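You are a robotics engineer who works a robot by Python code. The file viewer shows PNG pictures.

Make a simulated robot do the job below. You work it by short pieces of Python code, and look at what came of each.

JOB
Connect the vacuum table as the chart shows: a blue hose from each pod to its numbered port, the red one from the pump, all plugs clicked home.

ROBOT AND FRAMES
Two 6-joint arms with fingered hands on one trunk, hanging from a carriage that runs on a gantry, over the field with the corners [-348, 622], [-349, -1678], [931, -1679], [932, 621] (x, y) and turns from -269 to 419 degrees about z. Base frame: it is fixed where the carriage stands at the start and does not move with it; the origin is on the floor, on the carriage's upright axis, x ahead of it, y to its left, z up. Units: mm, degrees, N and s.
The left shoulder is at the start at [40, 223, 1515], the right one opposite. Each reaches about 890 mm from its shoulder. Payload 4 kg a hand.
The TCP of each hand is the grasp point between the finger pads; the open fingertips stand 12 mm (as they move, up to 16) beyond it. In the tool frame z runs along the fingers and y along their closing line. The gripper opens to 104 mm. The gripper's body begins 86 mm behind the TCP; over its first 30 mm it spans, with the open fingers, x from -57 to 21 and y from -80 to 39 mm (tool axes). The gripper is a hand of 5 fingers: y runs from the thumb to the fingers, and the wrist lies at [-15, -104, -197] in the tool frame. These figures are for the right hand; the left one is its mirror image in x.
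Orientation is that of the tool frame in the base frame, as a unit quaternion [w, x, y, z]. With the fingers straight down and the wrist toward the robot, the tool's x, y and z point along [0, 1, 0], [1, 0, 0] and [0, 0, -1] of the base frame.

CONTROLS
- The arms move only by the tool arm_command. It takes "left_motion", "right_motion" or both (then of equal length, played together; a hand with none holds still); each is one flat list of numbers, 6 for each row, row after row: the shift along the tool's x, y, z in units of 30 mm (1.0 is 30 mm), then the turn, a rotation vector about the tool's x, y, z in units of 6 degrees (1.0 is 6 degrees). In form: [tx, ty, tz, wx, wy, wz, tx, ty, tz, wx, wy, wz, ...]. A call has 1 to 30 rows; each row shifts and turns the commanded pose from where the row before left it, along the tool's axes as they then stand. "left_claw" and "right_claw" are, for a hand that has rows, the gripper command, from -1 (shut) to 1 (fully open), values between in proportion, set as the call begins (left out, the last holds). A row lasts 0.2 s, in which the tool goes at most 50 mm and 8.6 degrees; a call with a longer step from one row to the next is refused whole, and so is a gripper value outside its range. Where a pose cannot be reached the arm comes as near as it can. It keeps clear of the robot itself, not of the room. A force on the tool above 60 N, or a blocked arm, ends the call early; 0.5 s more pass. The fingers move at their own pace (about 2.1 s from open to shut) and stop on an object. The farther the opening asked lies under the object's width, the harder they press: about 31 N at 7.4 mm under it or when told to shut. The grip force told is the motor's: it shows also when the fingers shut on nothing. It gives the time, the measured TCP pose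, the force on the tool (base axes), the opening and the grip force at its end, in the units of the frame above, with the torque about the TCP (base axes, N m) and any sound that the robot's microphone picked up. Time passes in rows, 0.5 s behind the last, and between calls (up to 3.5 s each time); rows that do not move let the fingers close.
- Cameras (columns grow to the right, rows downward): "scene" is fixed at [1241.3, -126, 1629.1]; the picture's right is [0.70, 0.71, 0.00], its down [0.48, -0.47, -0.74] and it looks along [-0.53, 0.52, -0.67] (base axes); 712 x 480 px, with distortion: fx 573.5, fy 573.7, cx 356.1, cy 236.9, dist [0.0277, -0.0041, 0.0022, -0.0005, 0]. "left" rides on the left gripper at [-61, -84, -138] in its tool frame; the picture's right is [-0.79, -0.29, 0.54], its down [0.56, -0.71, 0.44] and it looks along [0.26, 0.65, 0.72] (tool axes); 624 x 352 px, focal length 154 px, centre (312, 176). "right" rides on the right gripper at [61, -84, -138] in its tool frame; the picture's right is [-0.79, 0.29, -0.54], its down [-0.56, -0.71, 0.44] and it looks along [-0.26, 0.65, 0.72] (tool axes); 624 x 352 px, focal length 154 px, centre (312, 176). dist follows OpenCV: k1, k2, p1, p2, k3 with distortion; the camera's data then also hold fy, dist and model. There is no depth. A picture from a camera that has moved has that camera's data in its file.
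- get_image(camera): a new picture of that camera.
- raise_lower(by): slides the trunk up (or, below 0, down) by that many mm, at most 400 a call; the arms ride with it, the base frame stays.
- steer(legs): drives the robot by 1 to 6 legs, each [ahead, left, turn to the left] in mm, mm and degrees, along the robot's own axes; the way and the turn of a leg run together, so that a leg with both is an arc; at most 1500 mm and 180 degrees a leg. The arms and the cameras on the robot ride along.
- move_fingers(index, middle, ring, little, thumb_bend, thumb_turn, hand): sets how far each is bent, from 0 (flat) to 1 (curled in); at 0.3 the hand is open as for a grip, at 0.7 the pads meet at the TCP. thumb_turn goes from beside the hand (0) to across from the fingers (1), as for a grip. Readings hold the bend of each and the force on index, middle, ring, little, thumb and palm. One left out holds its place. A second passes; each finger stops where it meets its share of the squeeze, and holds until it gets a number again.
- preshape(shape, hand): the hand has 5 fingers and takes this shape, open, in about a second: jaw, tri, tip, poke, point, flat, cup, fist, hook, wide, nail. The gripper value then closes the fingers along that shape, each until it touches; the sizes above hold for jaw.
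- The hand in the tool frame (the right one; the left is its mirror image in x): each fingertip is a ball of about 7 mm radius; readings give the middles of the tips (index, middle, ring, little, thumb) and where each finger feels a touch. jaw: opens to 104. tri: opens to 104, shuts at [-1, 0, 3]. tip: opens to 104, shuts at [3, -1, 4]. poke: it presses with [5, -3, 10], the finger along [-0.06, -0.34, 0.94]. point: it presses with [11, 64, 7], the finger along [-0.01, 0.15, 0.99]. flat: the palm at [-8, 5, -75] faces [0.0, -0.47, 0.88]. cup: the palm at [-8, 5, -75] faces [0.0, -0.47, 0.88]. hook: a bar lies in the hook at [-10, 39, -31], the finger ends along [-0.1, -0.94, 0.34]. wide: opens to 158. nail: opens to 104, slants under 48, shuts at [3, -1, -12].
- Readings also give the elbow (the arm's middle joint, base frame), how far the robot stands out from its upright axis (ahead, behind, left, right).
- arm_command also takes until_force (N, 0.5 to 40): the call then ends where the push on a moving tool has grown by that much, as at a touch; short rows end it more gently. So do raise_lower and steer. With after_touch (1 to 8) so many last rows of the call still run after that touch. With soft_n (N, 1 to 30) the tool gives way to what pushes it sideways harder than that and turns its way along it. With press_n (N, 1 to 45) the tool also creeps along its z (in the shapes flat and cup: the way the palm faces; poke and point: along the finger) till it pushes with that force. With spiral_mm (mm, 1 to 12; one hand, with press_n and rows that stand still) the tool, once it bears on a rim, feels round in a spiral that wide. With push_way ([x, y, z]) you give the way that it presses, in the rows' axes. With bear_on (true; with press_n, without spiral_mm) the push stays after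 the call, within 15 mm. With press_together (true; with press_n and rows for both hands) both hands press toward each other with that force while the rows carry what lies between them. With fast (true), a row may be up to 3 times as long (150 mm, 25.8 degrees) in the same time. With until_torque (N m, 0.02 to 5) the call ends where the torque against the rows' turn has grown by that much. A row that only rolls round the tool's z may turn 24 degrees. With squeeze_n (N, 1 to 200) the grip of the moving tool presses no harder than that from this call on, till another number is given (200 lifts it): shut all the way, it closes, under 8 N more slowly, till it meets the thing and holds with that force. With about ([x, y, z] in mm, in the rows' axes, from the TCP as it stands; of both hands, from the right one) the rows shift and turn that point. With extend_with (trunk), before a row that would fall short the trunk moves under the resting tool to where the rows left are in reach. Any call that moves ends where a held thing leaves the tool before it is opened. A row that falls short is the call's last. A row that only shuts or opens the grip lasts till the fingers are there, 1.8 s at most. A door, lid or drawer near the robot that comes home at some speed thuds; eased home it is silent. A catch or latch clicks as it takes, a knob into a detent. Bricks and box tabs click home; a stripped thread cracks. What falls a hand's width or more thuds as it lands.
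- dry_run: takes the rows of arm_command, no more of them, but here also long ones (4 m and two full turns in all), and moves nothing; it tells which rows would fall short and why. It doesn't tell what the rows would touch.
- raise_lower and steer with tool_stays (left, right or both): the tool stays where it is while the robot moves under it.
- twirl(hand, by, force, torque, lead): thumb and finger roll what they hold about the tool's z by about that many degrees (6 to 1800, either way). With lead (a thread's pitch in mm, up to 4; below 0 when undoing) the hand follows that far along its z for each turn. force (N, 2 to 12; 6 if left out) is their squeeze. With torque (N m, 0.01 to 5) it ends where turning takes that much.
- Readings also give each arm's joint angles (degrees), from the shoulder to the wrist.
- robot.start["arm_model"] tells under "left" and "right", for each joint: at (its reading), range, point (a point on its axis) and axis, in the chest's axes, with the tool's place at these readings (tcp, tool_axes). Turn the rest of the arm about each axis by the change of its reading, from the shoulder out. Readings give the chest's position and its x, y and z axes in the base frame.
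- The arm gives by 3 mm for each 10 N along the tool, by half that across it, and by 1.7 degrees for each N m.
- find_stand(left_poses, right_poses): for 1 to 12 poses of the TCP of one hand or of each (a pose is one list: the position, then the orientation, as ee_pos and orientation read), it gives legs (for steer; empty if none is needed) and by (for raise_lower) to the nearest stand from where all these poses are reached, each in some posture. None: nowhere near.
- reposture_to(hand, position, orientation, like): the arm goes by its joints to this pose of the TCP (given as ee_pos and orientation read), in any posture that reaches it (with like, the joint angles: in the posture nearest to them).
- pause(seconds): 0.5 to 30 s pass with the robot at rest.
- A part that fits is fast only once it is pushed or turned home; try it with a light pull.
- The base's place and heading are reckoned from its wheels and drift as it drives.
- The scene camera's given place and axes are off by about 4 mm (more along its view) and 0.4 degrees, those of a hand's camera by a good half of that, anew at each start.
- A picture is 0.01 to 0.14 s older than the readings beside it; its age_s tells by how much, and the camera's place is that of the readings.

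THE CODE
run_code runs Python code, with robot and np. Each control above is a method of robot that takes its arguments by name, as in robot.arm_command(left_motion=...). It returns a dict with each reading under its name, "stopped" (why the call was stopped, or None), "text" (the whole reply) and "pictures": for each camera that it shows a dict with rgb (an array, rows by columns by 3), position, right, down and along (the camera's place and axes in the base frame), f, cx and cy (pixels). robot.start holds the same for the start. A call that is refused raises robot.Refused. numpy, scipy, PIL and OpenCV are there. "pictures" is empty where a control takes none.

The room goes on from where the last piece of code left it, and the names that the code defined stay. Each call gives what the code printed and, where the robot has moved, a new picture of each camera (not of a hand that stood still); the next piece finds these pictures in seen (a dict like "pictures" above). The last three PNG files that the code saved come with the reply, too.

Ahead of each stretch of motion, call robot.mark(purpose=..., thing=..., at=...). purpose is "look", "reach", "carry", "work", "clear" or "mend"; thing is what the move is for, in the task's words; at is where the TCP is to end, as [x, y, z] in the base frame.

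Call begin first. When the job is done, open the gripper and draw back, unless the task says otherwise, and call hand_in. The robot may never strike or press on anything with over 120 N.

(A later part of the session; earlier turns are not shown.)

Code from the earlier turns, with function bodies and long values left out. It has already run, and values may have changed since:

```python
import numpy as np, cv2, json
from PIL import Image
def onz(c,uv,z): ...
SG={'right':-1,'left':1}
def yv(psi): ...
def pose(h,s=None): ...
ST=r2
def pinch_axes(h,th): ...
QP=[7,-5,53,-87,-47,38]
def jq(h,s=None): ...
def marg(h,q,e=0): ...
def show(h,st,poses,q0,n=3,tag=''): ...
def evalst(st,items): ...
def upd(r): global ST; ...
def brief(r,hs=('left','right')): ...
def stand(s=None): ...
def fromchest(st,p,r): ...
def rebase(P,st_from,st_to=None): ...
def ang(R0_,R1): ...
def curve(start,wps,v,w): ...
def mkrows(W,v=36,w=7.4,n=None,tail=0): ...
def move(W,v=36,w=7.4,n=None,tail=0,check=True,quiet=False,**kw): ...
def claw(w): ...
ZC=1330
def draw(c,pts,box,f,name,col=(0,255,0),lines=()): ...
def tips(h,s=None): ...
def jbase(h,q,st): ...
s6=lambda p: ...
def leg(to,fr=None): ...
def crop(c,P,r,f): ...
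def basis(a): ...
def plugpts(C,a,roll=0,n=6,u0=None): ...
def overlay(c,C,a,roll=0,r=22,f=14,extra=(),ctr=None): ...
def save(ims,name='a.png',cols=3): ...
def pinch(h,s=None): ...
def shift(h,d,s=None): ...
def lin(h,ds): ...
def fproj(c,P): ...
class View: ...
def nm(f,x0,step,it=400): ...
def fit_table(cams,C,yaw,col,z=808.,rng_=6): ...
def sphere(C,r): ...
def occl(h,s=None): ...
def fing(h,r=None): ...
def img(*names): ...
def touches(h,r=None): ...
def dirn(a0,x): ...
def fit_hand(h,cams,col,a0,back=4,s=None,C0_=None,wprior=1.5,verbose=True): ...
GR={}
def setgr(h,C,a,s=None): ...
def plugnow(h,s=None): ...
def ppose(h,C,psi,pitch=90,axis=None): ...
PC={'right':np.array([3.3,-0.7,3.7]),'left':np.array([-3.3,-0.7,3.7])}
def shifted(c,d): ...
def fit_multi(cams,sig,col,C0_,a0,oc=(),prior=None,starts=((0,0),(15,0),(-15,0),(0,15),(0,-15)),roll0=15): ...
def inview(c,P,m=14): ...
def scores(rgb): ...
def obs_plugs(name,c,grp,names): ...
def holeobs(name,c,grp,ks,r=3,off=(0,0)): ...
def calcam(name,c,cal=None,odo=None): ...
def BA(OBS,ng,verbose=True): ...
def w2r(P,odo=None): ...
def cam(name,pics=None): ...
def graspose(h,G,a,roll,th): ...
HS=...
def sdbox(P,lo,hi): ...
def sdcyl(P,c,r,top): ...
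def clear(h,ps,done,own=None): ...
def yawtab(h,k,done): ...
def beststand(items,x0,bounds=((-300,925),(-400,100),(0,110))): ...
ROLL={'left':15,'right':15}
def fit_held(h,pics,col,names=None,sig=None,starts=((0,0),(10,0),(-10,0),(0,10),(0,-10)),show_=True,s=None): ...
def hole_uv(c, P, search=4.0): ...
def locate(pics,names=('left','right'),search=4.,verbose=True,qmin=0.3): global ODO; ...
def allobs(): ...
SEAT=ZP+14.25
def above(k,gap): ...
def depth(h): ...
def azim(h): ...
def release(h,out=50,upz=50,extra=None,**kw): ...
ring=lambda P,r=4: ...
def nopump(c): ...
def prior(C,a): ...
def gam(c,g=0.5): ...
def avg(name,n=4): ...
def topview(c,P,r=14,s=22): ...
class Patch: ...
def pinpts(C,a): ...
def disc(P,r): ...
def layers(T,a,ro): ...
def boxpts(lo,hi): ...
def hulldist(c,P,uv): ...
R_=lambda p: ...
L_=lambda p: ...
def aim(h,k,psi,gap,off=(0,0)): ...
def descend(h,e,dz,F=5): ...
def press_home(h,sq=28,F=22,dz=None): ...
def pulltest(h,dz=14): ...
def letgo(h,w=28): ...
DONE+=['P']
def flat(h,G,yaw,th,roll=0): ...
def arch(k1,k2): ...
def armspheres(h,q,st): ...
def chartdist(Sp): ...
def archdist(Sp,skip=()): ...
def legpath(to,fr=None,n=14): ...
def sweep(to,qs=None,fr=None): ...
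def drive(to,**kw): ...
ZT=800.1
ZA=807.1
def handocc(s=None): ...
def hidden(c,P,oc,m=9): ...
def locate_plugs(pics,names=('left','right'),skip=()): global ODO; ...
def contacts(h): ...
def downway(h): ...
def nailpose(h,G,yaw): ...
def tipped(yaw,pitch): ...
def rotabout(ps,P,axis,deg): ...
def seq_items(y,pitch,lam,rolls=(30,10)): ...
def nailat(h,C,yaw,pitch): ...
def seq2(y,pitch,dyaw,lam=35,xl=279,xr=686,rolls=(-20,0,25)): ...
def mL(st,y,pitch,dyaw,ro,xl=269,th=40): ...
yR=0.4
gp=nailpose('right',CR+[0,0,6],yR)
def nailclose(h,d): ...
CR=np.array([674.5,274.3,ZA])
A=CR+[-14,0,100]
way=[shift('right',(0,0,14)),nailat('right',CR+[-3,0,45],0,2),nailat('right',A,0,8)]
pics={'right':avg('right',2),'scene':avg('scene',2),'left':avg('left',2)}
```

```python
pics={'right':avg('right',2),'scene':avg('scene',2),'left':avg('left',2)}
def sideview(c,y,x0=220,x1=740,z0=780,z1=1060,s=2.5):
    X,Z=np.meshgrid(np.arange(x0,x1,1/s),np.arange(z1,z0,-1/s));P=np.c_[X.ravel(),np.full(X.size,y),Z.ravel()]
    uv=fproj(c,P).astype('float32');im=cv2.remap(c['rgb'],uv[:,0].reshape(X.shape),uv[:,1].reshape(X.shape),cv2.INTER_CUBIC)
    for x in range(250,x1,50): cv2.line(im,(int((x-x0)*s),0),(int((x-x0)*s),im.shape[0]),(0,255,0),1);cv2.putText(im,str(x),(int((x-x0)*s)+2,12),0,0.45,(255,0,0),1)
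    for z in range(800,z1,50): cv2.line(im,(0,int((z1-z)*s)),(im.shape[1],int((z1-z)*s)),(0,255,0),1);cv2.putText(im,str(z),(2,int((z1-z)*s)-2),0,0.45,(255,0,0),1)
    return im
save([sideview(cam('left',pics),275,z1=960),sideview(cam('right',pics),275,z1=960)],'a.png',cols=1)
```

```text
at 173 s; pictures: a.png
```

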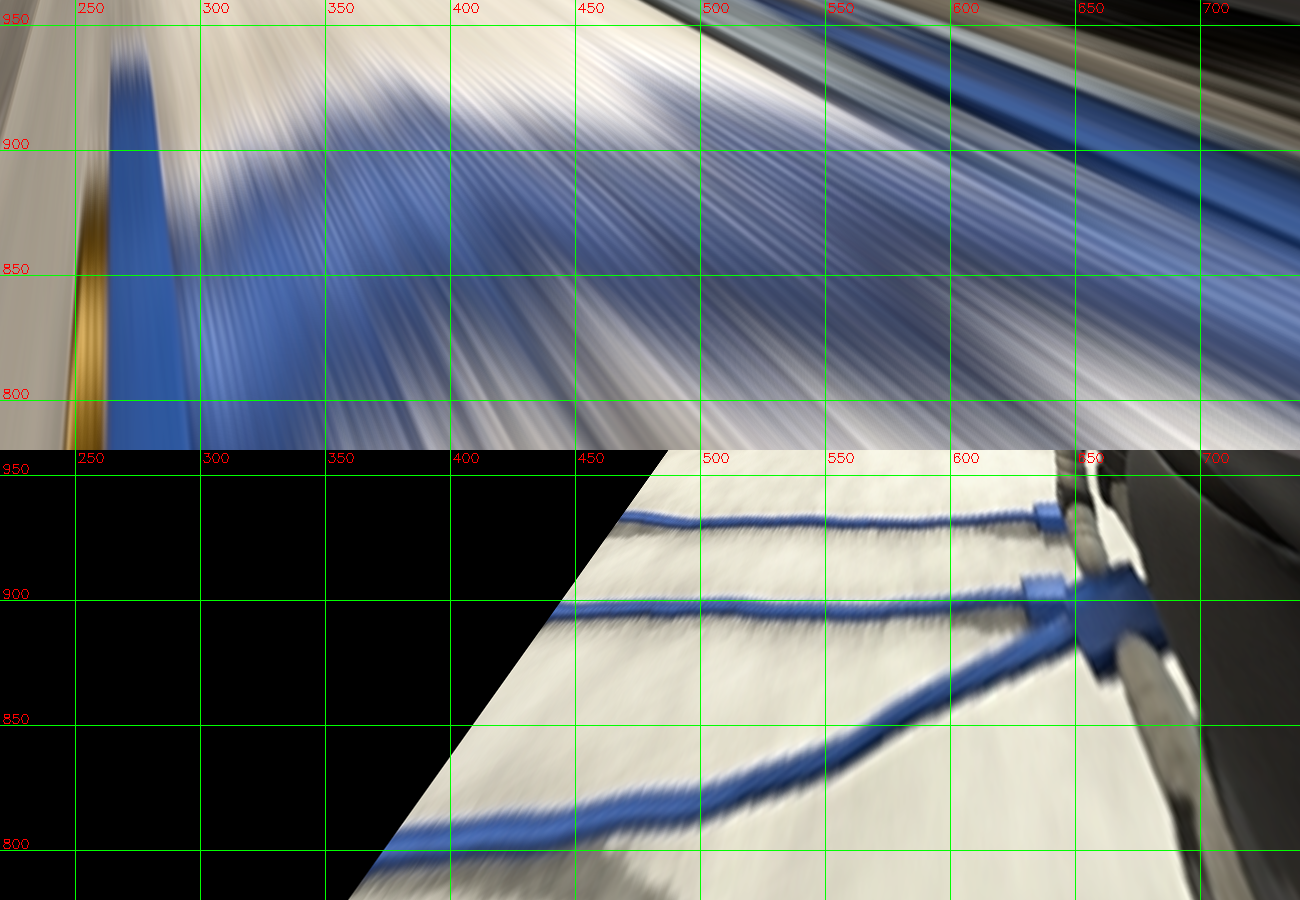

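```python
cS=cam('scene',pics)
print('board corner top',onz(cS,np.array([333.5,344.]),808),onz(cS,np.array([333.5,344.]),812),'bottom',onz(cS,np.array([333.5,349.]),ZT))
def nailflat(h,C,yaw,th): return nailat(h,C,yaw,th-90)
st=stand()
for s2 in [st,(st[0],st[1]+30,st[2]+5,ZC),(st[0]-60,st[1]+40,st[2],ZC),(st[0]-90,st[1]+50,st[2],ZC)]:
    print(np.round(s2))
    for x in (675,695,715):
        print('  ',x,[round(float(evalst(s2,[('right',[nailflat('right',(x,274,808),0,th)],QP)])[0]),1) for th in(35,40,45,50,55)])
```

```text
board corner top [770.9 284.4 808. ] [773.1 282.4 812. ] bottom [774.3 280.9 800.1]
[ 480. -387.   90. 1332.]
   675 [-6.4, -3.5, -2.6, -1.0, 4.2]
   695 [-34.7, -3.8, -24.2, 1.6, 5.7]
   715 [-32.0, -2.3, -0.5, 3.9, 6.8]
[ 480. -357.   95. 1330.]
   675 [4.2, 4.8, 4.0, 3.5, 3.2]
   695 [6.0, 5.8, 5.2, 4.8, 4.7]
   715 [7.4, 7.1, 6.6, 6.3, 6.3]
[ 420. -347.   90. 1330.]
   675 [6.4, 5.5, 4.9, 4.5, 4.4]
   695 [7.4, 6.9, 6.4, 6.1, 6.1]
   715 [8.1, 8.4, 8.0, 7.8, 7.8]
[ 390. -337.   90. 1330.]
   675 [7.2, 6.6, 6.2, 6.0, 6.0]
   695 [8.7, 8.2, 7.9, 7.8, 7.9]
   715 [10.4, 9.9, 9.7, 9.6, 9.8]
at 173 s; pictures: none, as the robot has not moved
```

```python
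robot.mark(purpose='mend',thing='blue hose for pod G, right plug',at=[684,274,801])
drive((450,-352,93),tool_stays='both');fing('right');contacts('right')
assert ST['right_gripper_width']>8
Cn=tips('right')[[0,4]].mean(0);print(Cn)
way=[nailat('right',(667,274,865),0,-18),nailat('right',(672,274,828),0,-42),nailat('right',(673,274,813),0,-53)]
show('right',stand(),[pose('right')]+way,jq('right'),4)
move({'right':way},v=16,w=6.5);fing('right');contacts('right');print(tips('right')[[0,4]])
pics={'right':avg('right',1),'scene':avg('scene',1)};G=tips('right')[[0,4]].mean(0)
save([overlay(cam(n,pics),G,yv(0),r=30,f=10,extra=tips('right')[[0,4]]) for n in('right','scene')])
```

```text
t 175.1 stopped: None | base [449.7, -353.9, 92.7] chest [449.0, -351.3, 1330.8]
   > right_touch: [[5.3, 5.7, -10.6], -, -, -, [3.4, -10.2, -9.3]]
[ 449.  -351.3   93.  1330.8]
right tips [  7.   10.2 -11.3] [  0.5 -14.5 -12.9] bend [0.74, 1.0, 1.0, 1.0, 0.5, 1.0] ff [4.4, 0.0, 0.0, 0.0, 4.5, 0.0] w 9.7 grip 5.2 ['right_touch: [[5.3, 5.7, -10.6], -, -, -, [3.4, -10.2, -9.3]]']
span 16.1 idx n [ 0.4 -4.7 -0.9] thumb n [-2.2  5.  -3.1] pts [660.6 280.8 905.3] [658.3 265.  903.7]
[660.3 272.8 906.5]
 right (449.0, -351.3, 92.98658723365068, 1330.8) min margin 1.8 first [ 22.1  -4.2  84.3  -8.8 -68.7  20.6] last [ 30.5 -10.9  26.1 -96.  -57.7  60.9]
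t 177.8 stopped: None | base [449.6, -353.9, 92.7] chest [449.0, -351.3, 1330.7]
  right pos [685.1, 272.8, 808.3] F [0.7, 0.3, 0.0] M [0.04, 0.03, -0.03] w 8.1 grip 5.0 ff [4.9, 0.0, 0.1, 0.1, 4.3, 0.0] q [ 30.  -10.9  26.9 -95.7 -57.3  60.2]
   > right_touch: [[4.8, 4.8, -9.1], -, -, -, [1.3, -9.0, -12.1]]
   > right joints allow a turn about the tool's z of: [10.0, -90.0]
right tips [  7.2   8.5 -11.1] [ -0.5 -14.4 -14.7] bend [0.74, 1.0, 1.0, 1.0, 0.5, 1.0] ff [4.9, 0.0, 0.1, 0.1, 4.3, 0.0] w 8.1 grip 5.0 ['right_touch: [[4.8, 4.8, -9.1], -, -, -, [1.3, -9.0, -12.1]]']
span 14.5 idx n [ 2.6 -4.1 -0.1] thumb n [ 1.6  5.8 -1.8] pts [675.6 278.3 811.1] [673.6 264.  812.7]
[[673.  282.4 811.2]
 [672.  258.2 814.5]]
at 178 s; pictures: scene, right, a.png
```

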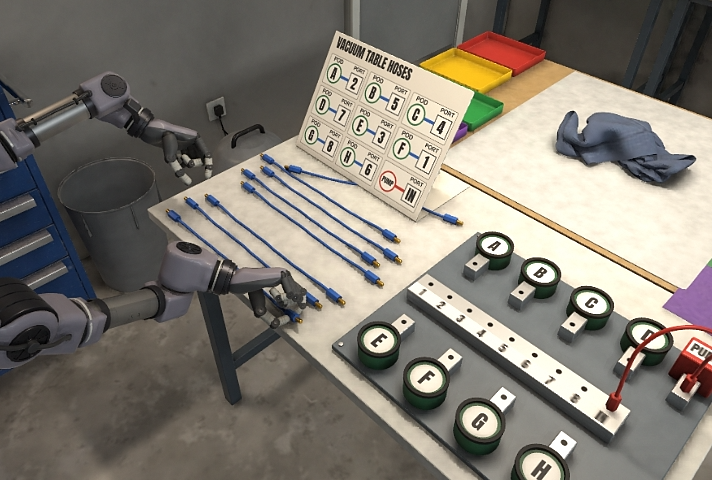

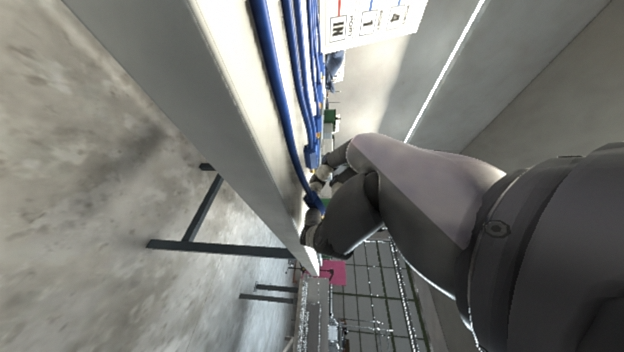

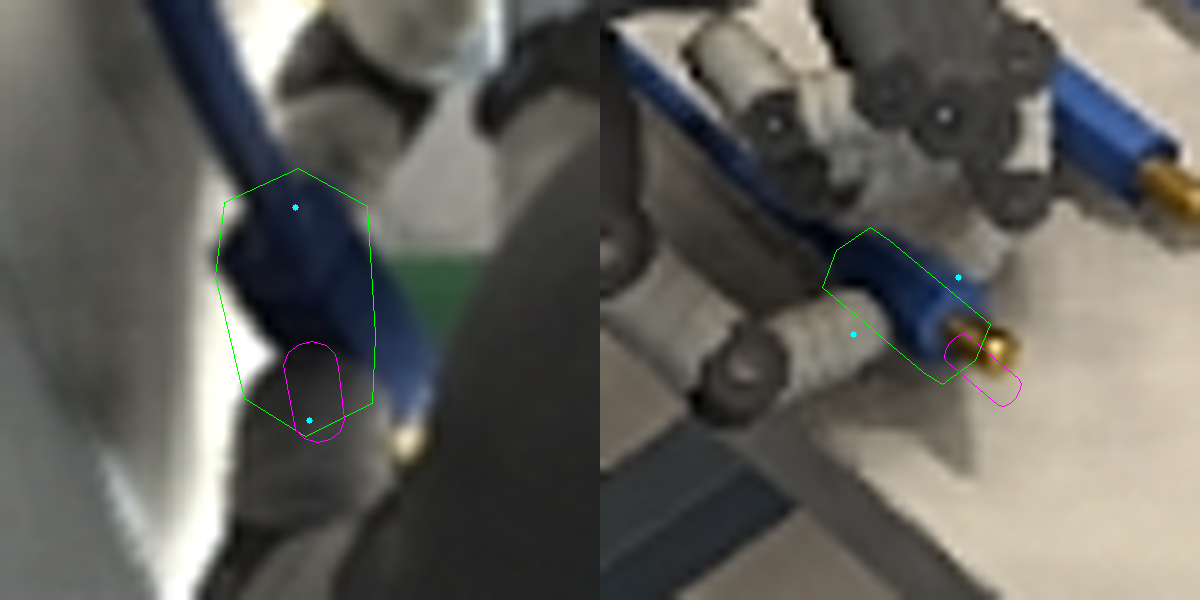

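```python
r=upd(robot.arm_command(right_motion=lin('right',[(0,0,-1.5)]*4),until_force=2.0));brief(r,['right']);fing('right');contacts('right');print(tips('right')[[0,4]])
pics={'right':avg('right',1),'scene':avg('scene',1)};G=tips('right')[[0,4]].mean(0)
setgr('right',G,tipped(0,-8));ROLL['right']=30
C,a,ims=fit_held('right',{'right':gam(pics['right']),'scene':pics['scene']},'blue',names=['right','scene'])
save(ims)
```

```text
t 179.6 stopped: stopped in row 4 (right hand): the force on the tool changed by as much as was asked; the commanded pose now lies on the row's line, as far along as the tool got | base [449.6, -353.8, 92.7] chest [449.0, -351.2, 1330.7]
  right pos [684.2, 275.1, 804.2] F [-0.7, -0.2, 1.4] M [0.03, 0.02, 0.0] w 8.0 grip 5.6 ff [5.7, 0.0, 0.0, 0.1, 4.3, 0.1] q [ 31.1 -10.6  24.4 -96.4 -57.3  62.1]
   > right_touch: [[5.1, 5.2, -8.3], -, -, -, [1.1, -8.5, -13.7]]
   > right joints allow a turn about the tool's z of: [10.0, -90.0]
   > stopped in row 4 (right hand): the force on the tool changed by as much as was asked; the commanded pose now lies on the row's line, as far along as the tool got
right tips [  7.2   8.5 -11.1] [ -0.5 -14.4 -14.7] bend [0.74, 1.0, 1.0, 1.0, 0.5, 1.0] ff [5.7, 0.0, 0.0, 0.1, 4.3, 0.1] w 8.0 grip 5.6 ['right_touch: [[5.1, 5.2, -8.3], -, -, -, [1.1, -8.5, -13.7]]']
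span 15.3 idx n [ 3.1 -3.6 -0.8] thumb n [ 0.6  6.1 -0.6] pts [675.2 281.1 806.4] [671.6 266.7 809.8]
[[672.1 284.7 807.1]
 [671.1 260.5 810.4]]
C [677.  271.3 811.2] axis [98. -4. 20.] roll 32 offs [-0.   0.1 -1.1 -1. ] score 157
  tool C [ -2.1  -3.1 -10.1] axis [-74.  12.  66.] back 5.9 off [ 0.3  1.1 -1.3] tilt 101.8
at 180 s; pictures: scene, right, a.png
```

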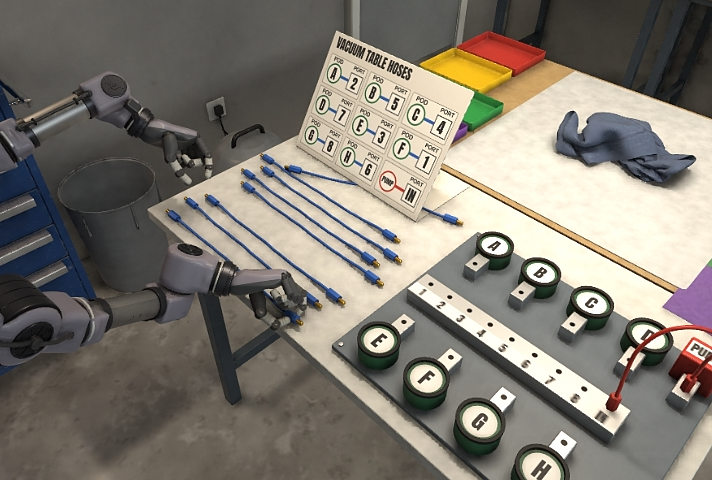

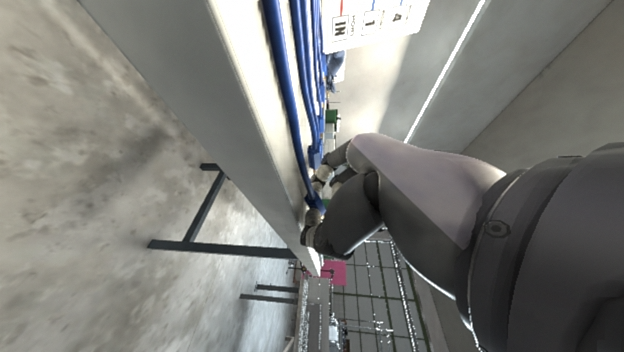

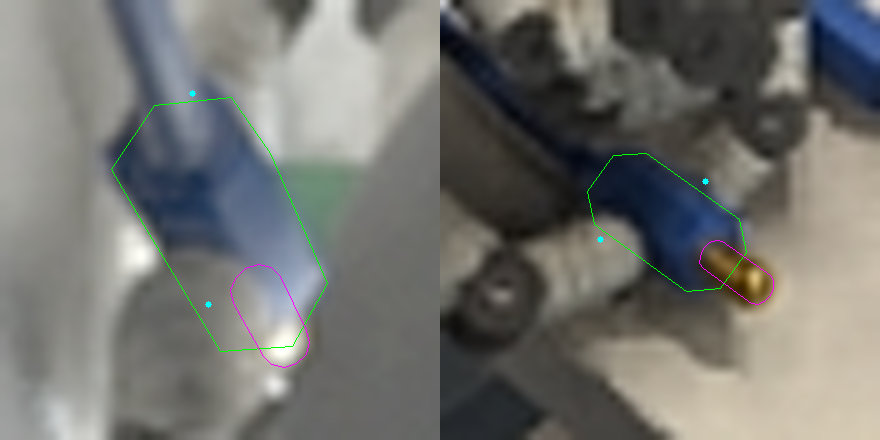

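```python
setgr('right',C-2*a,a);print(GR['right'],SEAT)
HS0=HS.copy()
HSN=HS.copy();HSN[0]=[7,18,-12,8];HSN[1]=[8.5,34,-18,8.5];HSN[2]=[9,39,-28,9];HSN[6]=[0,-22,-13,8];HSN[7]=[0,-38,-20,10];HSN[8]=[0,-38,-51,13]
HS=HSN
yawtab('right','G',DONE);yawtab('right','8',DONE)
HS=HS0
GR['left']=(PC['left']+4*pinch_axes('left',40)[0],pinch_axes('left',40)[0])
yawtab('left','8',DONE)
```

```text
(array([ -0.6,  -3.3, -11.4]), array([-0.7,  0.1,  0.7])) 854.0851752889895
right G -60:-8 -45:-14 -30:-15 -15:-15 0:-15 15:-13 30:-9 45:-1 60:6 75:5 90:5 105:5 120:7 135:2 150:-1
right 8 -60:-3 -45:-2 -30:2 -15:-5 0:-11 15:-11 30:-12 45:-10 60:-10 75:-8 90:-8 105:-2 120:-3 135:-13 150:-6
left 8 -60:-5 -45:-9 -30:-9 -15:-11 0:-5 15:2 30:9 45:9 60:9 75:9 90:9 105:9 120:9 135:9 150:9
at 180 s; pictures: none, as the robot has not moved
```

```python
robot.mark(purpose='carry',thing='blue hose for pod G, right plug',at=[648,275,875])
r=upd(robot.arm_command(right_motion=lin('right',[(0,0,0),(0,0,0),(0,0,0),(0,0,1),(0,0,2),(0,0,3),(0,0,3)]),right_claw=-1,squeeze_n=18));brief(r,['right']);fing('right');contacts('right')
pics={'right':avg('right',1),'scene':avg('scene',1)}
C,a,ims=fit_held('right',{'right':gam(pics['right']),'scene':pics['scene']},'blue',names=['right','scene'],starts=((0,0),))
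save(ims)
```

```text
t 181.6 stopped: None | base [449.6, -353.8, 92.7] chest [449.0, -351.2, 1330.8]
  right pos [686.1, 274.4, 813.1] F [-0.5, -0.1, -0.6] M [-0.02, 0.03, -0.03] w 7.6 grip 13.2 ff [11.8, 0.0, 0.0, 0.1, 11.2, 0.0] q [ 29.6 -11.   28.7 -94.9 -57.3  58.6]
   > right_touch: [[5.6, 4.6, -11.0], -, -, -, [0.2, -9.0, -12.8]]
   > right joints allow a turn about the tool's z of: [10.0, -90.0]
right tips [  6.8   7.7 -12.2] [ -1.2 -13.1 -12.4] bend [0.75, 1.0, 1.0, 1.0, 0.5, 1.0] ff [11.8, 0.0, 0.0, 0.1, 11.2, 0.0] w 7.6 grip 13.2 ['right_touch: [[5.6, 4.6, -11.0], -, -, -, [0.2, -9.0, -12.8]]']
span 14.7 idx n [ 1.3 -3.3 -0.4] thumb n [-0.7  4.3  0. ] pts [674.6 279.8 816.4] [674.7 265.3 818.8]
C [679.4 271.1 823. ] axis [95. -2. 31.] roll 33 offs [ 0.1  0.  -1.2 -0.6] score 82
  tool C [ -4.5  -2.  -11.4] axis [-81.  16.  57.] back 6.5 off [ 1.1  0.9 -3.2] tilt 108.0
at 182 s; pictures: scene, right, a.png
```

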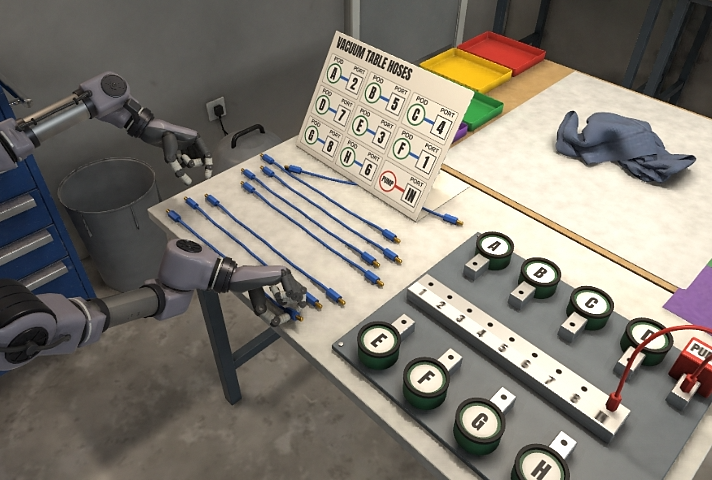

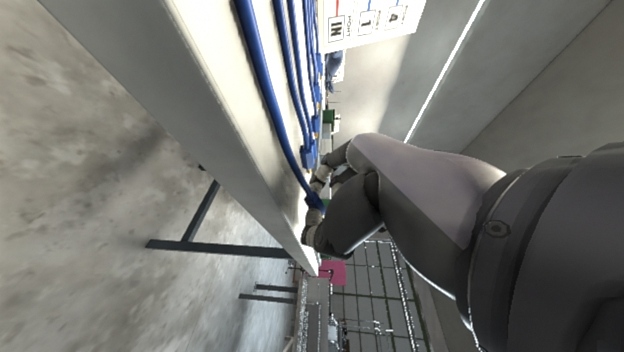

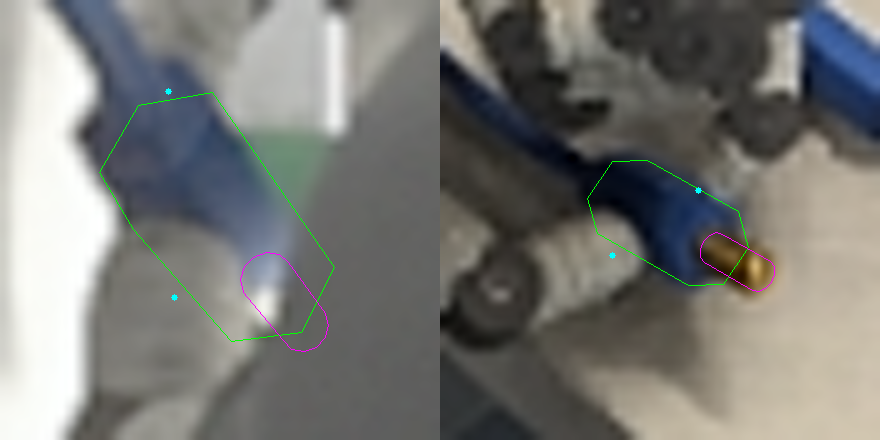

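```python
from scipy.optimize import minimize
def hose2d(h,pitch,EI=3.4e6,Wp=250,Fx=0,N=18,x0=None):
    # held plug centre at (0,h) above table, pin toward +x pitched down; free end toward -x. returns span, free pitch, moment
    ds=378/N;p=np.radians(pitch)
    def geom(t):
        P=np.array([-14.25*np.cos(p),h+14.25*np.sin(p)]);d=np.c_[-np.cos(t),np.sin(t)]
        pts=P+np.cumsum(d[:N]*ds,0);return np.vstack([P,pts]),pts[-1]+d[N]*14.25,pts[-1]+d[N]*28.5,pts[-1]+d[N]*40
    def E(t):
        pts,C,Fr,T=geom(t);k=np.diff(np.r_[p,t]);w=np.ones(N+1);w[0]=w[-1]=2
        e=0.5*EI*(w*k**2).sum()/ds+ds*((pts[1:,1]+pts[:-1,1])/2).sum()+Wp*(C[1]+3*np.sin(t[N]))+Fx*T[0]
        pen=np.r_[np.minimum(pts[:,1]-2.5,0),min(T[1]-3,0),min(Fr[1]-7*np.cos(t[N]),0),min(pts[-1,1]-7*np.cos(t[N]),0)]
        return (e+200*(pen@pen))/1e3
    t0=np.linspace(p,-0.6,N+1) if x0 is None else x0
    o=minimize(E,t0,method='BFGS');pts,C,Fr,T=geom(o.x)
    return dict(span=-C[0],tipspan=-T[0],pitch=-np.degrees(o.x[N]),M=EI*2*(p-o.x[0])/ds,top=pts[:,1].max(),tipz=T[1],pts=pts,t=o.x)
for Wp in (150,400):
  print('Wp',Wp)
  for h in (50,80,120,170):
    print(' h',h,' | '.join('p%d: span %.0f tip %.0f M %.0fk'%(p,o['span'],o['pitch'],o['M']/1e3) for p in(0,30,60,75,90) for o in [hose2d(h,p,Wp=Wp)]))
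```

```text
Wp 150
 h 50 p0: span 401 tip -3 M 19k | p30: span 394 tip 2 M 37k | p60: span 368 tip 18 M 47k | p75: span 348 tip 23 M 52k | p90: span 323 tip 31 M 54k
 h 80 p0: span 396 tip -1 M 22k | p30: span 388 tip 9 M 39k | p60: span 359 tip 22 M 50k | p75: span 337 tip 31 M 54k | p90: span 311 tip 38 M 56k
 h 120 p0: span 385 tip 1 M 28k | p30: span 375 tip 18 M 41k | p60: span 342 tip 32 M 53k | p75: span 318 tip 41 M 57k | p90: span 290 tip 49 M 60k
 h 170 p0: span 368 tip 14 M 30k | p30: span 352 tip 28 M 46k | p60: span 312 tip 46 M 57k | p75: span 283 tip 55 M 62k | p90: span 252 tip 63 M 67k
Wp 400
 h 50 p0: span 401 tip -2 M 19k | p30: span 394 tip 1 M 37k | p60: span 369 tip 15 M 48k | p75: span 349 tip 19 M 53k | p90: span 326 tip 25 M 57k
 h 80 p0: span 396 tip -0 M 22k | p30: span 387 tip 5 M 40k | p60: span 360 tip 19 M 52k | p75: span 339 tip 24 M 57k | p90: span 314 tip 32 M 59k
 h 120 p0: span 385 tip 2 M 28k | p30: span 374 tip 15 M 43k | p60: span 343 tip 26 M 56k | p75: span 320 tip 35 M 60k | p90: span 293 tip 44 M 62k
 h 170 p0: span 366 tip 11 M 32k | p30: span 350 tip 23 M 48k | p60: span 313 tip 41 M 60k | p75: span 287 tip 50 M 64k | p90: span 256 tip 59 M 68k
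at 182 s; pictures: none, as the robot has not moved
```

```python
way=[ppose('right',(664,274,852),90,15),ppose('right',(644,274,888),92,40),ppose('right',(616,274,920),94,65)]
q=show('right',stand(),[pose('right')]+way,jq('right'),4)
for s2 in[(500,-375,90,ZC),(520,-375,89,ZC),(520,-360,88,ZC)]:
    print(s2,round(evalst(s2,[('right',[way[-1]],q)])[0],1),[mL(s2,275,30,0,ro,xl=257)[0] for ro in(-20,0,25)])
move({'right':way},v=20,w=6.5);fing('right');contacts('right')
pics={'right':avg('right',1),'scene':avg('scene',1),'left':avg('left',1)}
C,a,ims=fit_held('right',pics,'blue',names=['right','scene','left'],starts=((0,0),(15,0),(-15,0),(0,15),(0,-15)))
save(ims);Image.fromarray(np.vstack([pics['left']['rgb'],pics['right']['rgb']])).resize((1248,1408)).save('c.png')
```

```text
right (449.0, -351.2, 92.98658723365068, 1330.8) min margin 2.3 first [ 29.5 -11.   28.7 -95.  -57.3  58.6] last [ 27.    0.1  82.6  18.  -76.8  12.1]
(500, -375, 90, 1330) 8.1 [2.8, 4.5, 8.9]
(520, -375, 89, 1330) 5.2 [5.0, 6.9, 10.4]
(520, -360, 88, 1330) 2.4 [4.2, 6.2, 13.2]
t 184.9 stopped: None | base [449.6, -353.9, 92.7] chest [448.9, -351.3, 1330.8]
  right pos [609.7, 275.2, 909.4] F [0.1, -0.1, -0.2] M [0.01, -0.02, -0.02] w 7.5 grip 18.1 ff [17.5, 0.1, 0.1, 0.0, 17.3, 0.0] q [ 26.7  -0.2  83.   17.2 -76.4  12.4]
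   > right_touch: [[5.8, 5.3, -12.3], -, -, -, [-0.3, -9.2, -13.6]]
   > right joints allow a turn about the tool's z of: [110.0, -80.0]
right tips [  7.4   7.7 -11.9] [ -1.3 -13.  -13.9] bend [0.75, 1.0, 1.0, 1.0, 0.5, 1.0] ff [17.5, 0.1, 0.1, 0.0, 17.3, 0.0] w 7.5 grip 18.1 ['right_touch: [[5.8, 5.3, -12.3], -, -, -, [-0.3, -9.2, -13.6]]']
span 15.8 idx n [ 1.7 -2.4 -0. ] thumb n [-1.1  3.8 -0.3] pts [609.2 281.9 922.4] [615.4 267.4 922.7]
C [610.9 274.5 924.5] axis [ 48.  15. -86.] roll 30 offs [-0.  -0.1  0.6  0.9  0.5  0.2] score 234
  tool C [  4.8  -2.3 -14.2] axis [-77.  24.  59.] back -2.1 off [ 0.1 -0.8 -0.1] tilt 30.1
at 185 s; pictures: scene, right, a.png, c.png
```

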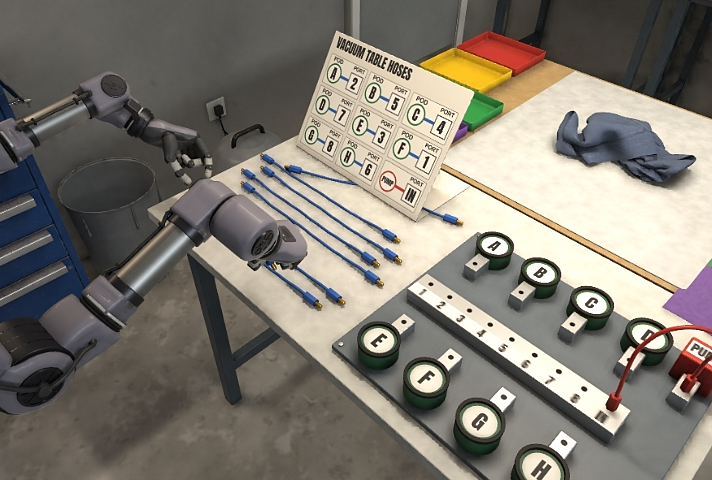

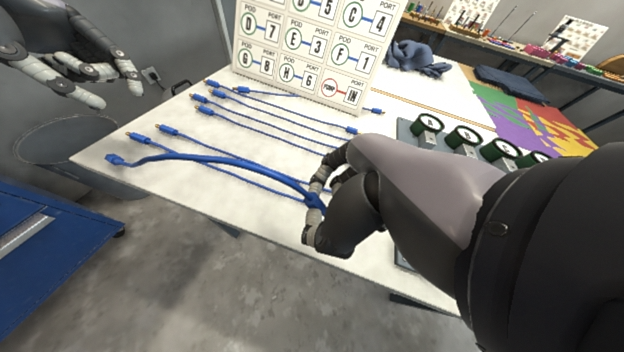

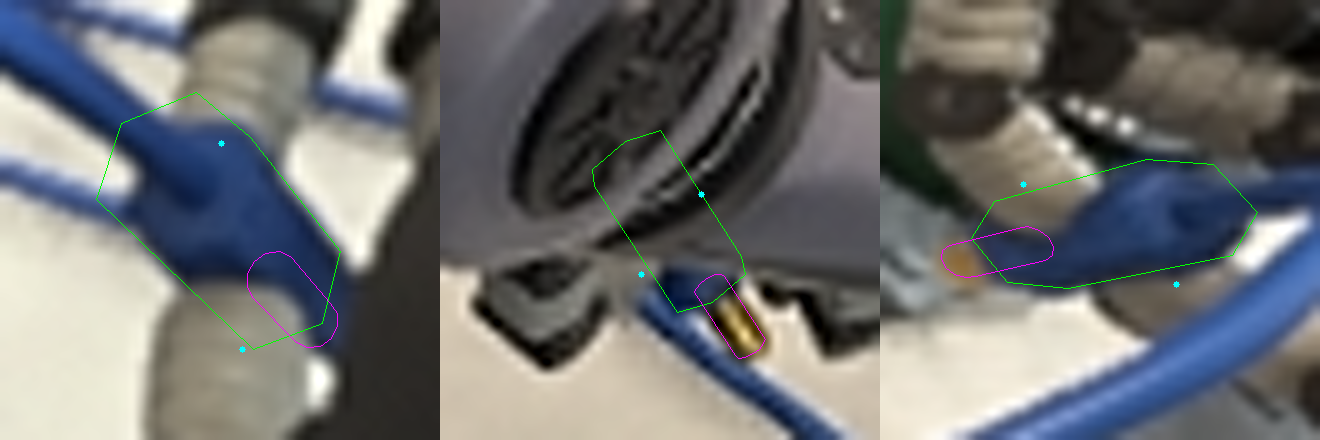

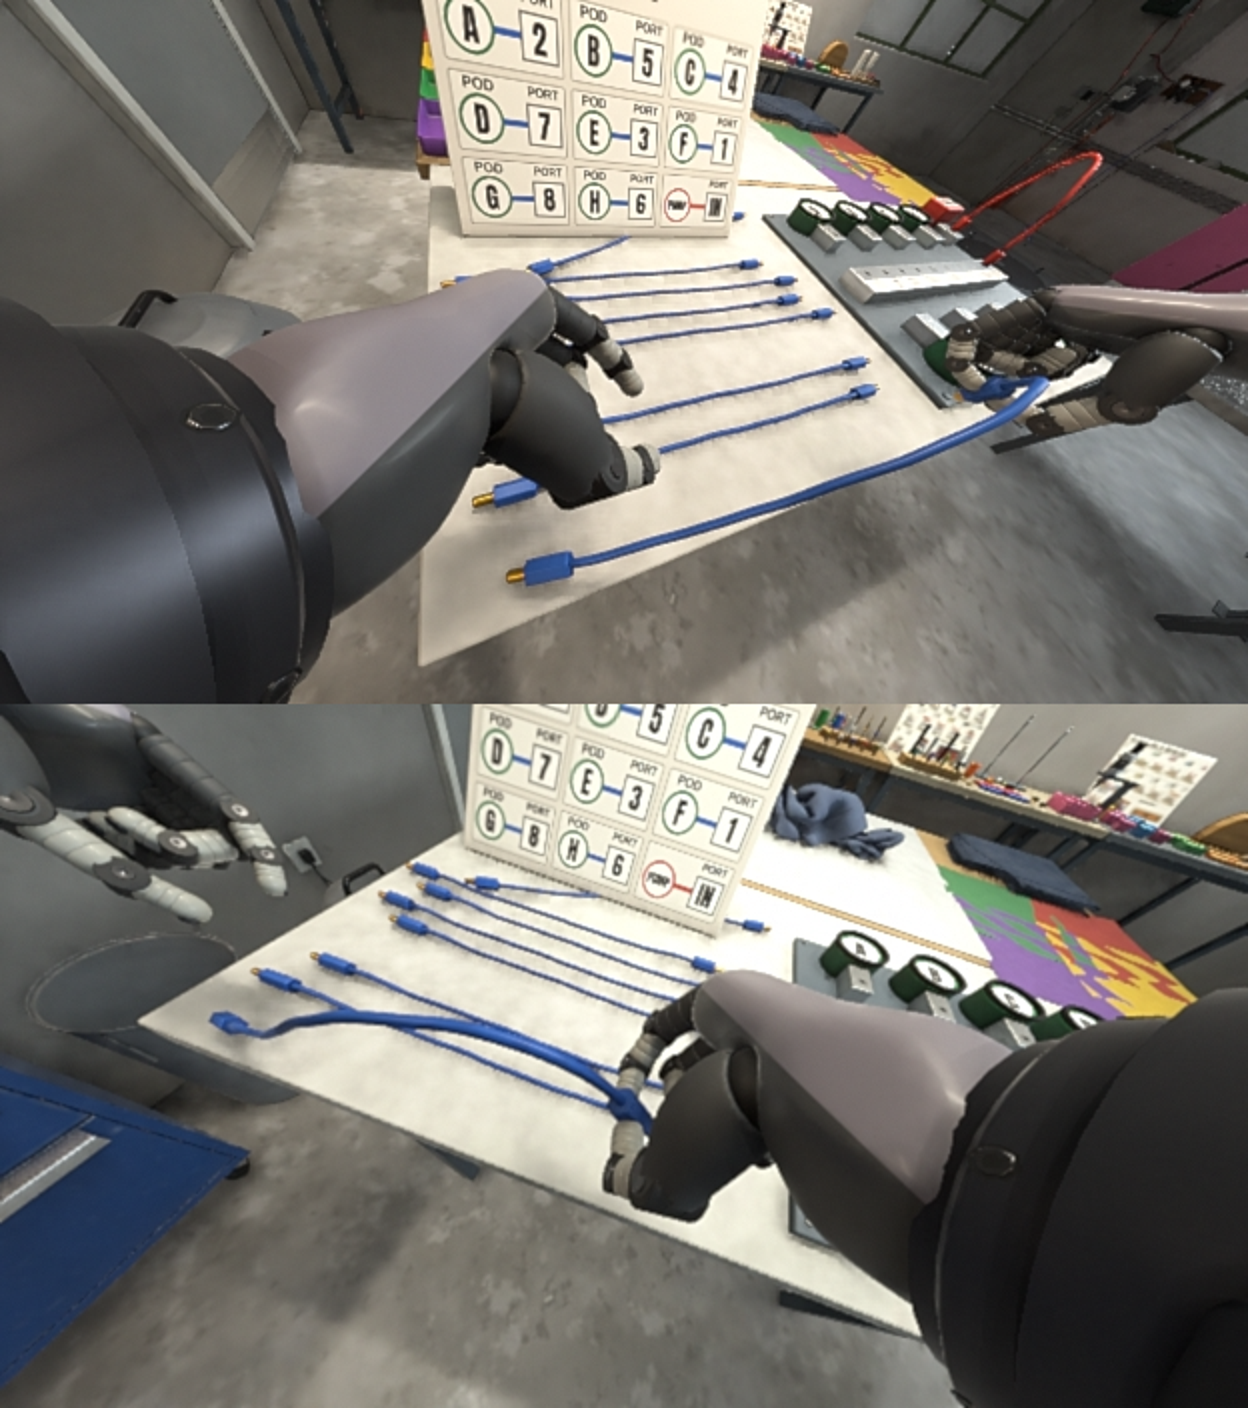

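```python
pics={'right':avg('right',2),'scene':avg('scene',2),'left':avg('left',2)}
C,a,ims=fit_held('right',pics,'blue',names=['right','left'],starts=((0,0),(10,0),(-10,0)))
def fit_tipped(pics,names,C0_,a0,sig=None,rolls=(0,30),onpin=True):
    def prior(C,a):
        u=np.sqrt(1-a[2]**2);low=min(C[2]+25.75*a[2]-3,C[2]+14.25*a[2]-7.4*u)
        return 1.5*(low-ZT)**2
    best=None
    return fit_multi([cam(n,pics) for n in names],sig or [0.5]*len(names),'blue',C0_,a0,prior=prior if onpin else None,starts=((0,0),(10,0),(-10,0),(0,10),(0,-10)),roll0=15)
Cl,al,ro,cs=fit_tipped(pics,['left','right'],(265,276,812),tipped(172,18),[0.4,0.8])
print('pitch',np.degrees(np.arcsin(-al[2])),'yaw',np.degrees(np.arctan2(al[1],al[0])))
save(ims+[overlay(c,Cl,al,ro,r=27,f=8) for c in cs],cols=2)
```

```text
C [610.5 274.2 925.4] axis [ 47.  14. -87.] roll 29 offs [ 0.  -0.1  0.   0.3] score 239
  tool C [  5.5  -2.7 -14.8] axis [-77.  23.  59.] back -3.0 off [ 0.  -0.6 -0.1] tilt 29.6
C [271.2 269.4 812.5] axis [-92.  13. -36.] roll 25 offs [ 0.  -0.2  0.2  0.1] score 482
pitch 21.241762479187795 yaw 172.0271190093244
at 185 s; pictures: a.png
```

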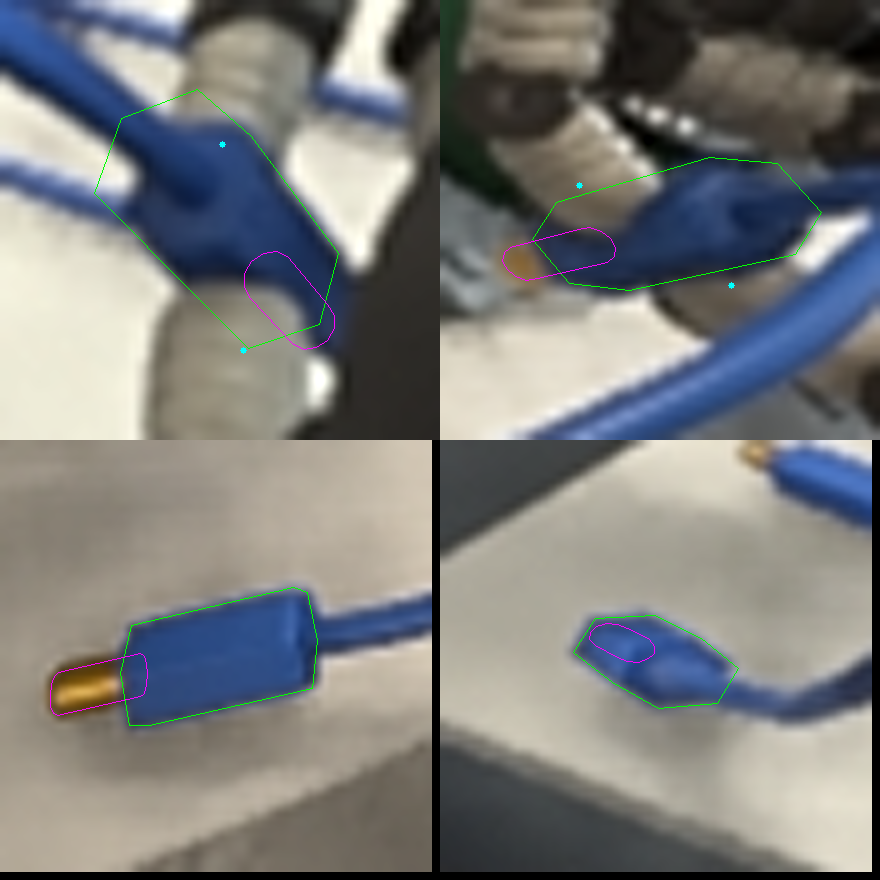

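```python
def basis_uv(a):
    b,p=plugpts(np.zeros(3),a,0);u=b[0]-a*(b[0]@a);u/=np.linalg.norm(u)
    b,p=plugpts(np.zeros(3),a,90);v=b[0]-a*(b[0]@a);v/=np.linalg.norm(v);return u,v
def grasproll(h,a,ro,lo=-22):
    u,v=basis_uv(a);y=np.cross([0,0,1.],a)*(-SG[h]);y/=np.linalg.norm(y);up_=np.cross(a,y)*(-SG[h])
    n=u*np.cos(np.radians(ro+30))+v*np.sin(np.radians(ro+30));g=np.degrees(np.arctan2(-n@up_,n@y))
    return (g-lo)%60+lo
gr=grasproll('left',al,ro);print('grasp roll',gr)
gp=graspose('left',Cl-4*al,al,gr,38)
S2=(512,-368,89.5,ZC)
print(evalst(S2,[('left',[gp],[35,-8,50,-10,-55,10])]),evalst(S2,[('left',[pose('left')],jq('left'))]),evalst(S2,[('right',[pose('right')],jq('right'))]))
robot.mark(purpose='reach',thing='blue hose for port 8, left plug',at=np.round(gp[0]).tolist())
drive(S2[:3],tool_stays='both')
pics={'right':avg('right',2),'left':avg('left',2)}
Cl,al,ro,cs=fit_tipped(pics,['left','right'],Cl,al,[0.4,0.8]);gr=grasproll('left',al,ro);print('grasp roll',gr)
save([overlay(c,Cl,al,ro,r=27,f=8) for c in cs],cols=2)
```

```text
grasp roll 4.7017554722709605
(np.float64(3.328416635023739), [array([ 26.9, -11.7,  50.4, -54.1, -47.3,  20.6])]) (np.float64(15.547046000199392), [array([ 45.1,   7.9,  49.4,  47.7, -68.4,   4.2])]) (np.float64(4.825653779937335), [array([ 32.5, -11.9,  72.1,   7.4, -71.8,  11.2])])
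t 187.1 stopped: None | base [509.2, -370.3, 89.3] chest [511.2, -368.5, 1331.3]
   > right_touch: [[5.7, 5.0, -12.5], -, -, -, [0.5, -8.7, -12.8]]
[ 511.2 -368.5   89.4 1331.3]
C [271.7 271.2 811.8] axis [-93.  11. -34.] roll 22 offs [-0.1  0.   0.3  0.8] score 490
grasp roll 8.460469684629636
at 187 s; pictures: scene, a.png
```

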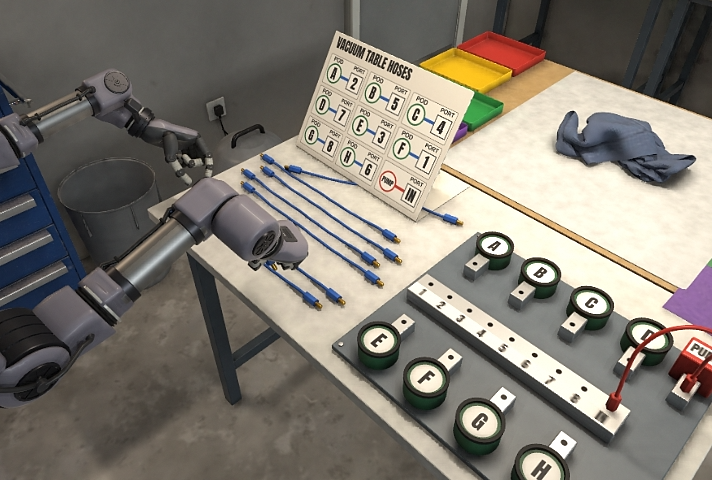

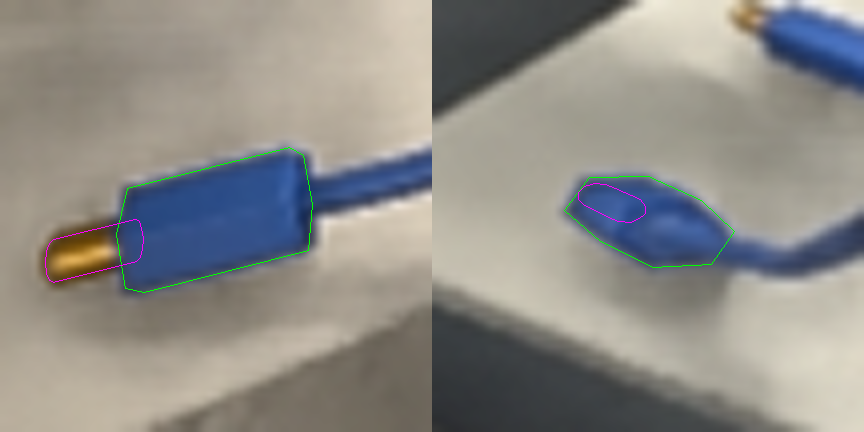

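```python
G=Cl-4.5*al+[0,0,0.5];gp=graspose('left',G,al,7,38)
way=[graspose('left',G+[12,4,48],tipped(174,34),5,38),(gp[0]+[1,0,7],gp[1])]
show('left',stand(),[pose('left')]+way+[gp],jq('left'),4)
move({'left':way},v=26,left_claw=claw(26));fing('left');print(pinch('left')-G,tips('left')[[0,4]])
pics={'right':avg('right',2),'left':avg('left',2)}
def prior(C,a):
    u=np.sqrt(1-a[2]**2);low=min(C[2]+25.75*a[2]-3,C[2]+14.25*a[2]-7.4*u);return 1.5*(low-ZT)**2
C2,a2,ro2,cs=fit_multi([cam(n,pics) for n in('left','right')],[0.4,0.8],'blue',Cl,al,oc=occl('left'),prior=prior,starts=((0,0),),roll0=ro)
print(grasproll('left',a2,ro2))
save([overlay(c,C2,a2,ro2,r=27,f=9,extra=tips('left')[[0,4]]) for c in cs],cols=2)
```

```text
left (511.2, -368.5, 89.44997741295305, 1331.3) min margin 3.2 first [ 45.7   7.9  48.2  47.9 -68.1   3.5] last [ 29.1 -12.   46.5 -55.7 -48.7  21.5]
t 190.0 stopped: None | base [509.3, -370.3, 89.3] chest [511.4, -368.6, 1331.3]
  left pos [275.2, 270.0, 825.0] F [-0.8, 0.8, -0.3] M [0.0, 0.03, 0.02] w 22.5 grip 0.1 ff [0.0, 0.0, 0.1, 0.0, 0.0, 0.0] q [ 28.3 -12.2  49.1 -54.7 -49.7  19.5]
   > right_touch: [[5.8, 4.9, -12.3], -, -, -, [1.8, -9.3, -13.4]]
   > left joints allow a turn about the tool's z of: [80.0, -40.0]
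left tips [-6.1 19.2  3.4] [ -0.2 -21.1   3.5] bend [0.6, 0.93, 0.95, 0.96, 0.61, 1.0] ff [0.0, 0.0, 0.1, 0.0, 0.0, 0.0] w 22.5 grip 0.1 []
[ 0.1 -1.3  6.3] [[278.1 289.3 818.9]
 [273.9 248.9 821.9]]
C [270.9 271.4 812.4] axis [-92.  14. -38.] roll 36 offs [-0.2  0.1  0.6  1.3] score 273
-6.198983651101415
at 190 s; pictures: scene, left, a.png
```

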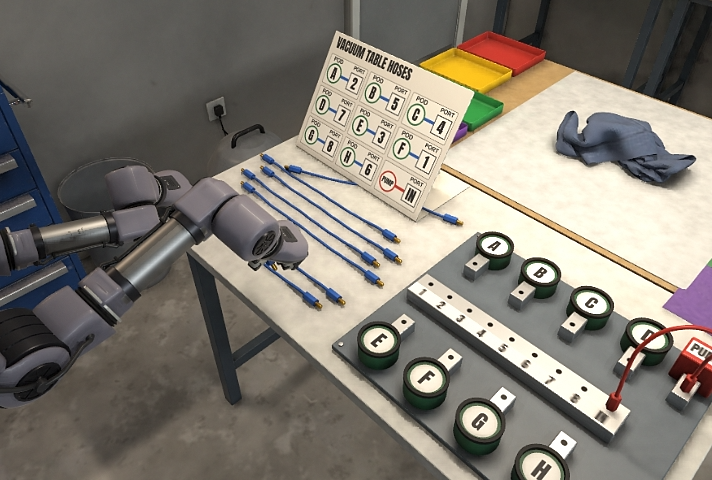

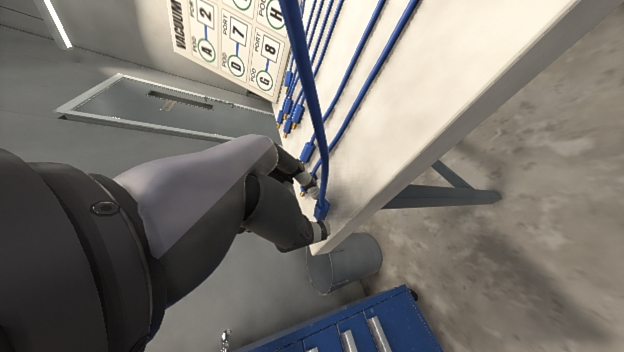

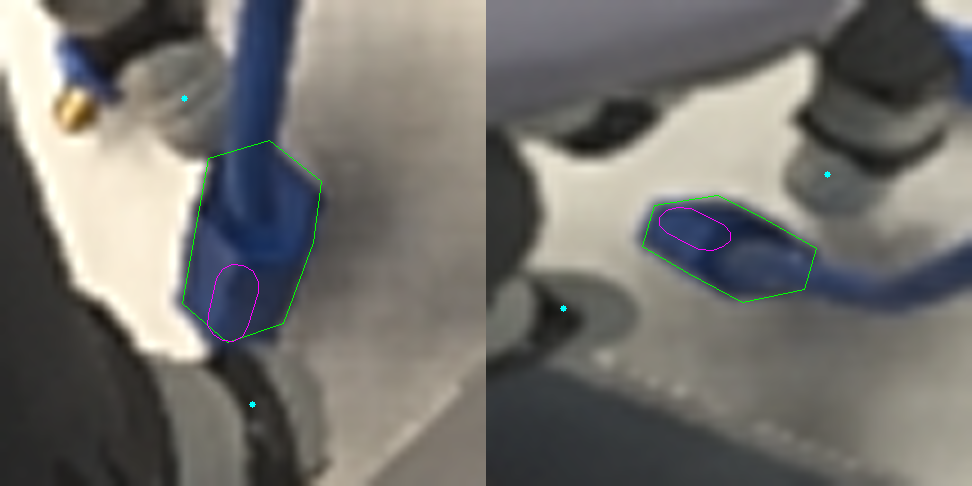

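```python
G=(C2+Cl)/2-4.5*al+[0,0,0.3];e=G-pinch('left');print(e)
r=upd(robot.arm_command(left_motion=lin('left',[e*0.6,e*0.4,(0,0,0)])))
r=upd(robot.arm_command(left_motion=[0.]*6*2,left_claw=-1,squeeze_n=9));brief(r,['left']);fing('left');contacts('left');print(pinch('left')-G)
```

```text
[-0.5  1.4 -6.1]
t 192.4 stopped: None | base [509.3, -370.3, 89.3] chest [511.4, -368.6, 1331.3]
  left pos [275.2, 271.5, 819.0] F [0.3, 0.5, -0.8] M [0.02, 0.0, 0.01] w 9.8 grip 9.2 ff [8.3, 0.1, 0.1, 0.0, 8.4, 0.0] q [ 28.9 -11.9  47.1 -55.3 -48.7  21. ]
   > left_touch: [[-5.2, 8.1, 3.9], -, -, -, [0.6, -7.6, 2.9]]
   > right_touch: [[6.8, 5.1, -11.9], -, -, -, [1.2, -9.0, -13.2]]
   > left joints allow a turn about the tool's z of: [70.0, -40.0]
left tips [-6.5 10.7  4.5] [  1.2 -11.6   2.8] bend [0.67, 0.97, 0.99, 1.0, 0.66, 1.0] ff [8.3, 0.1, 0.1, 0.0, 8.4, 0.0] w 9.8 grip 9.2 ['left_touch: [[-5.2, 8.1, 3.9], -, -, -, [0.6, -7.6, 2.9]]']
span 16.8 idx n [-0.7 -2.6  1.2] thumb n [ 0.4  4.  -0.4] pts [277.3 279.7 812.9] [273.3 263.9 816.9]
[0.5 0.1 0.2]
at 192 s; pictures: scene, left
```

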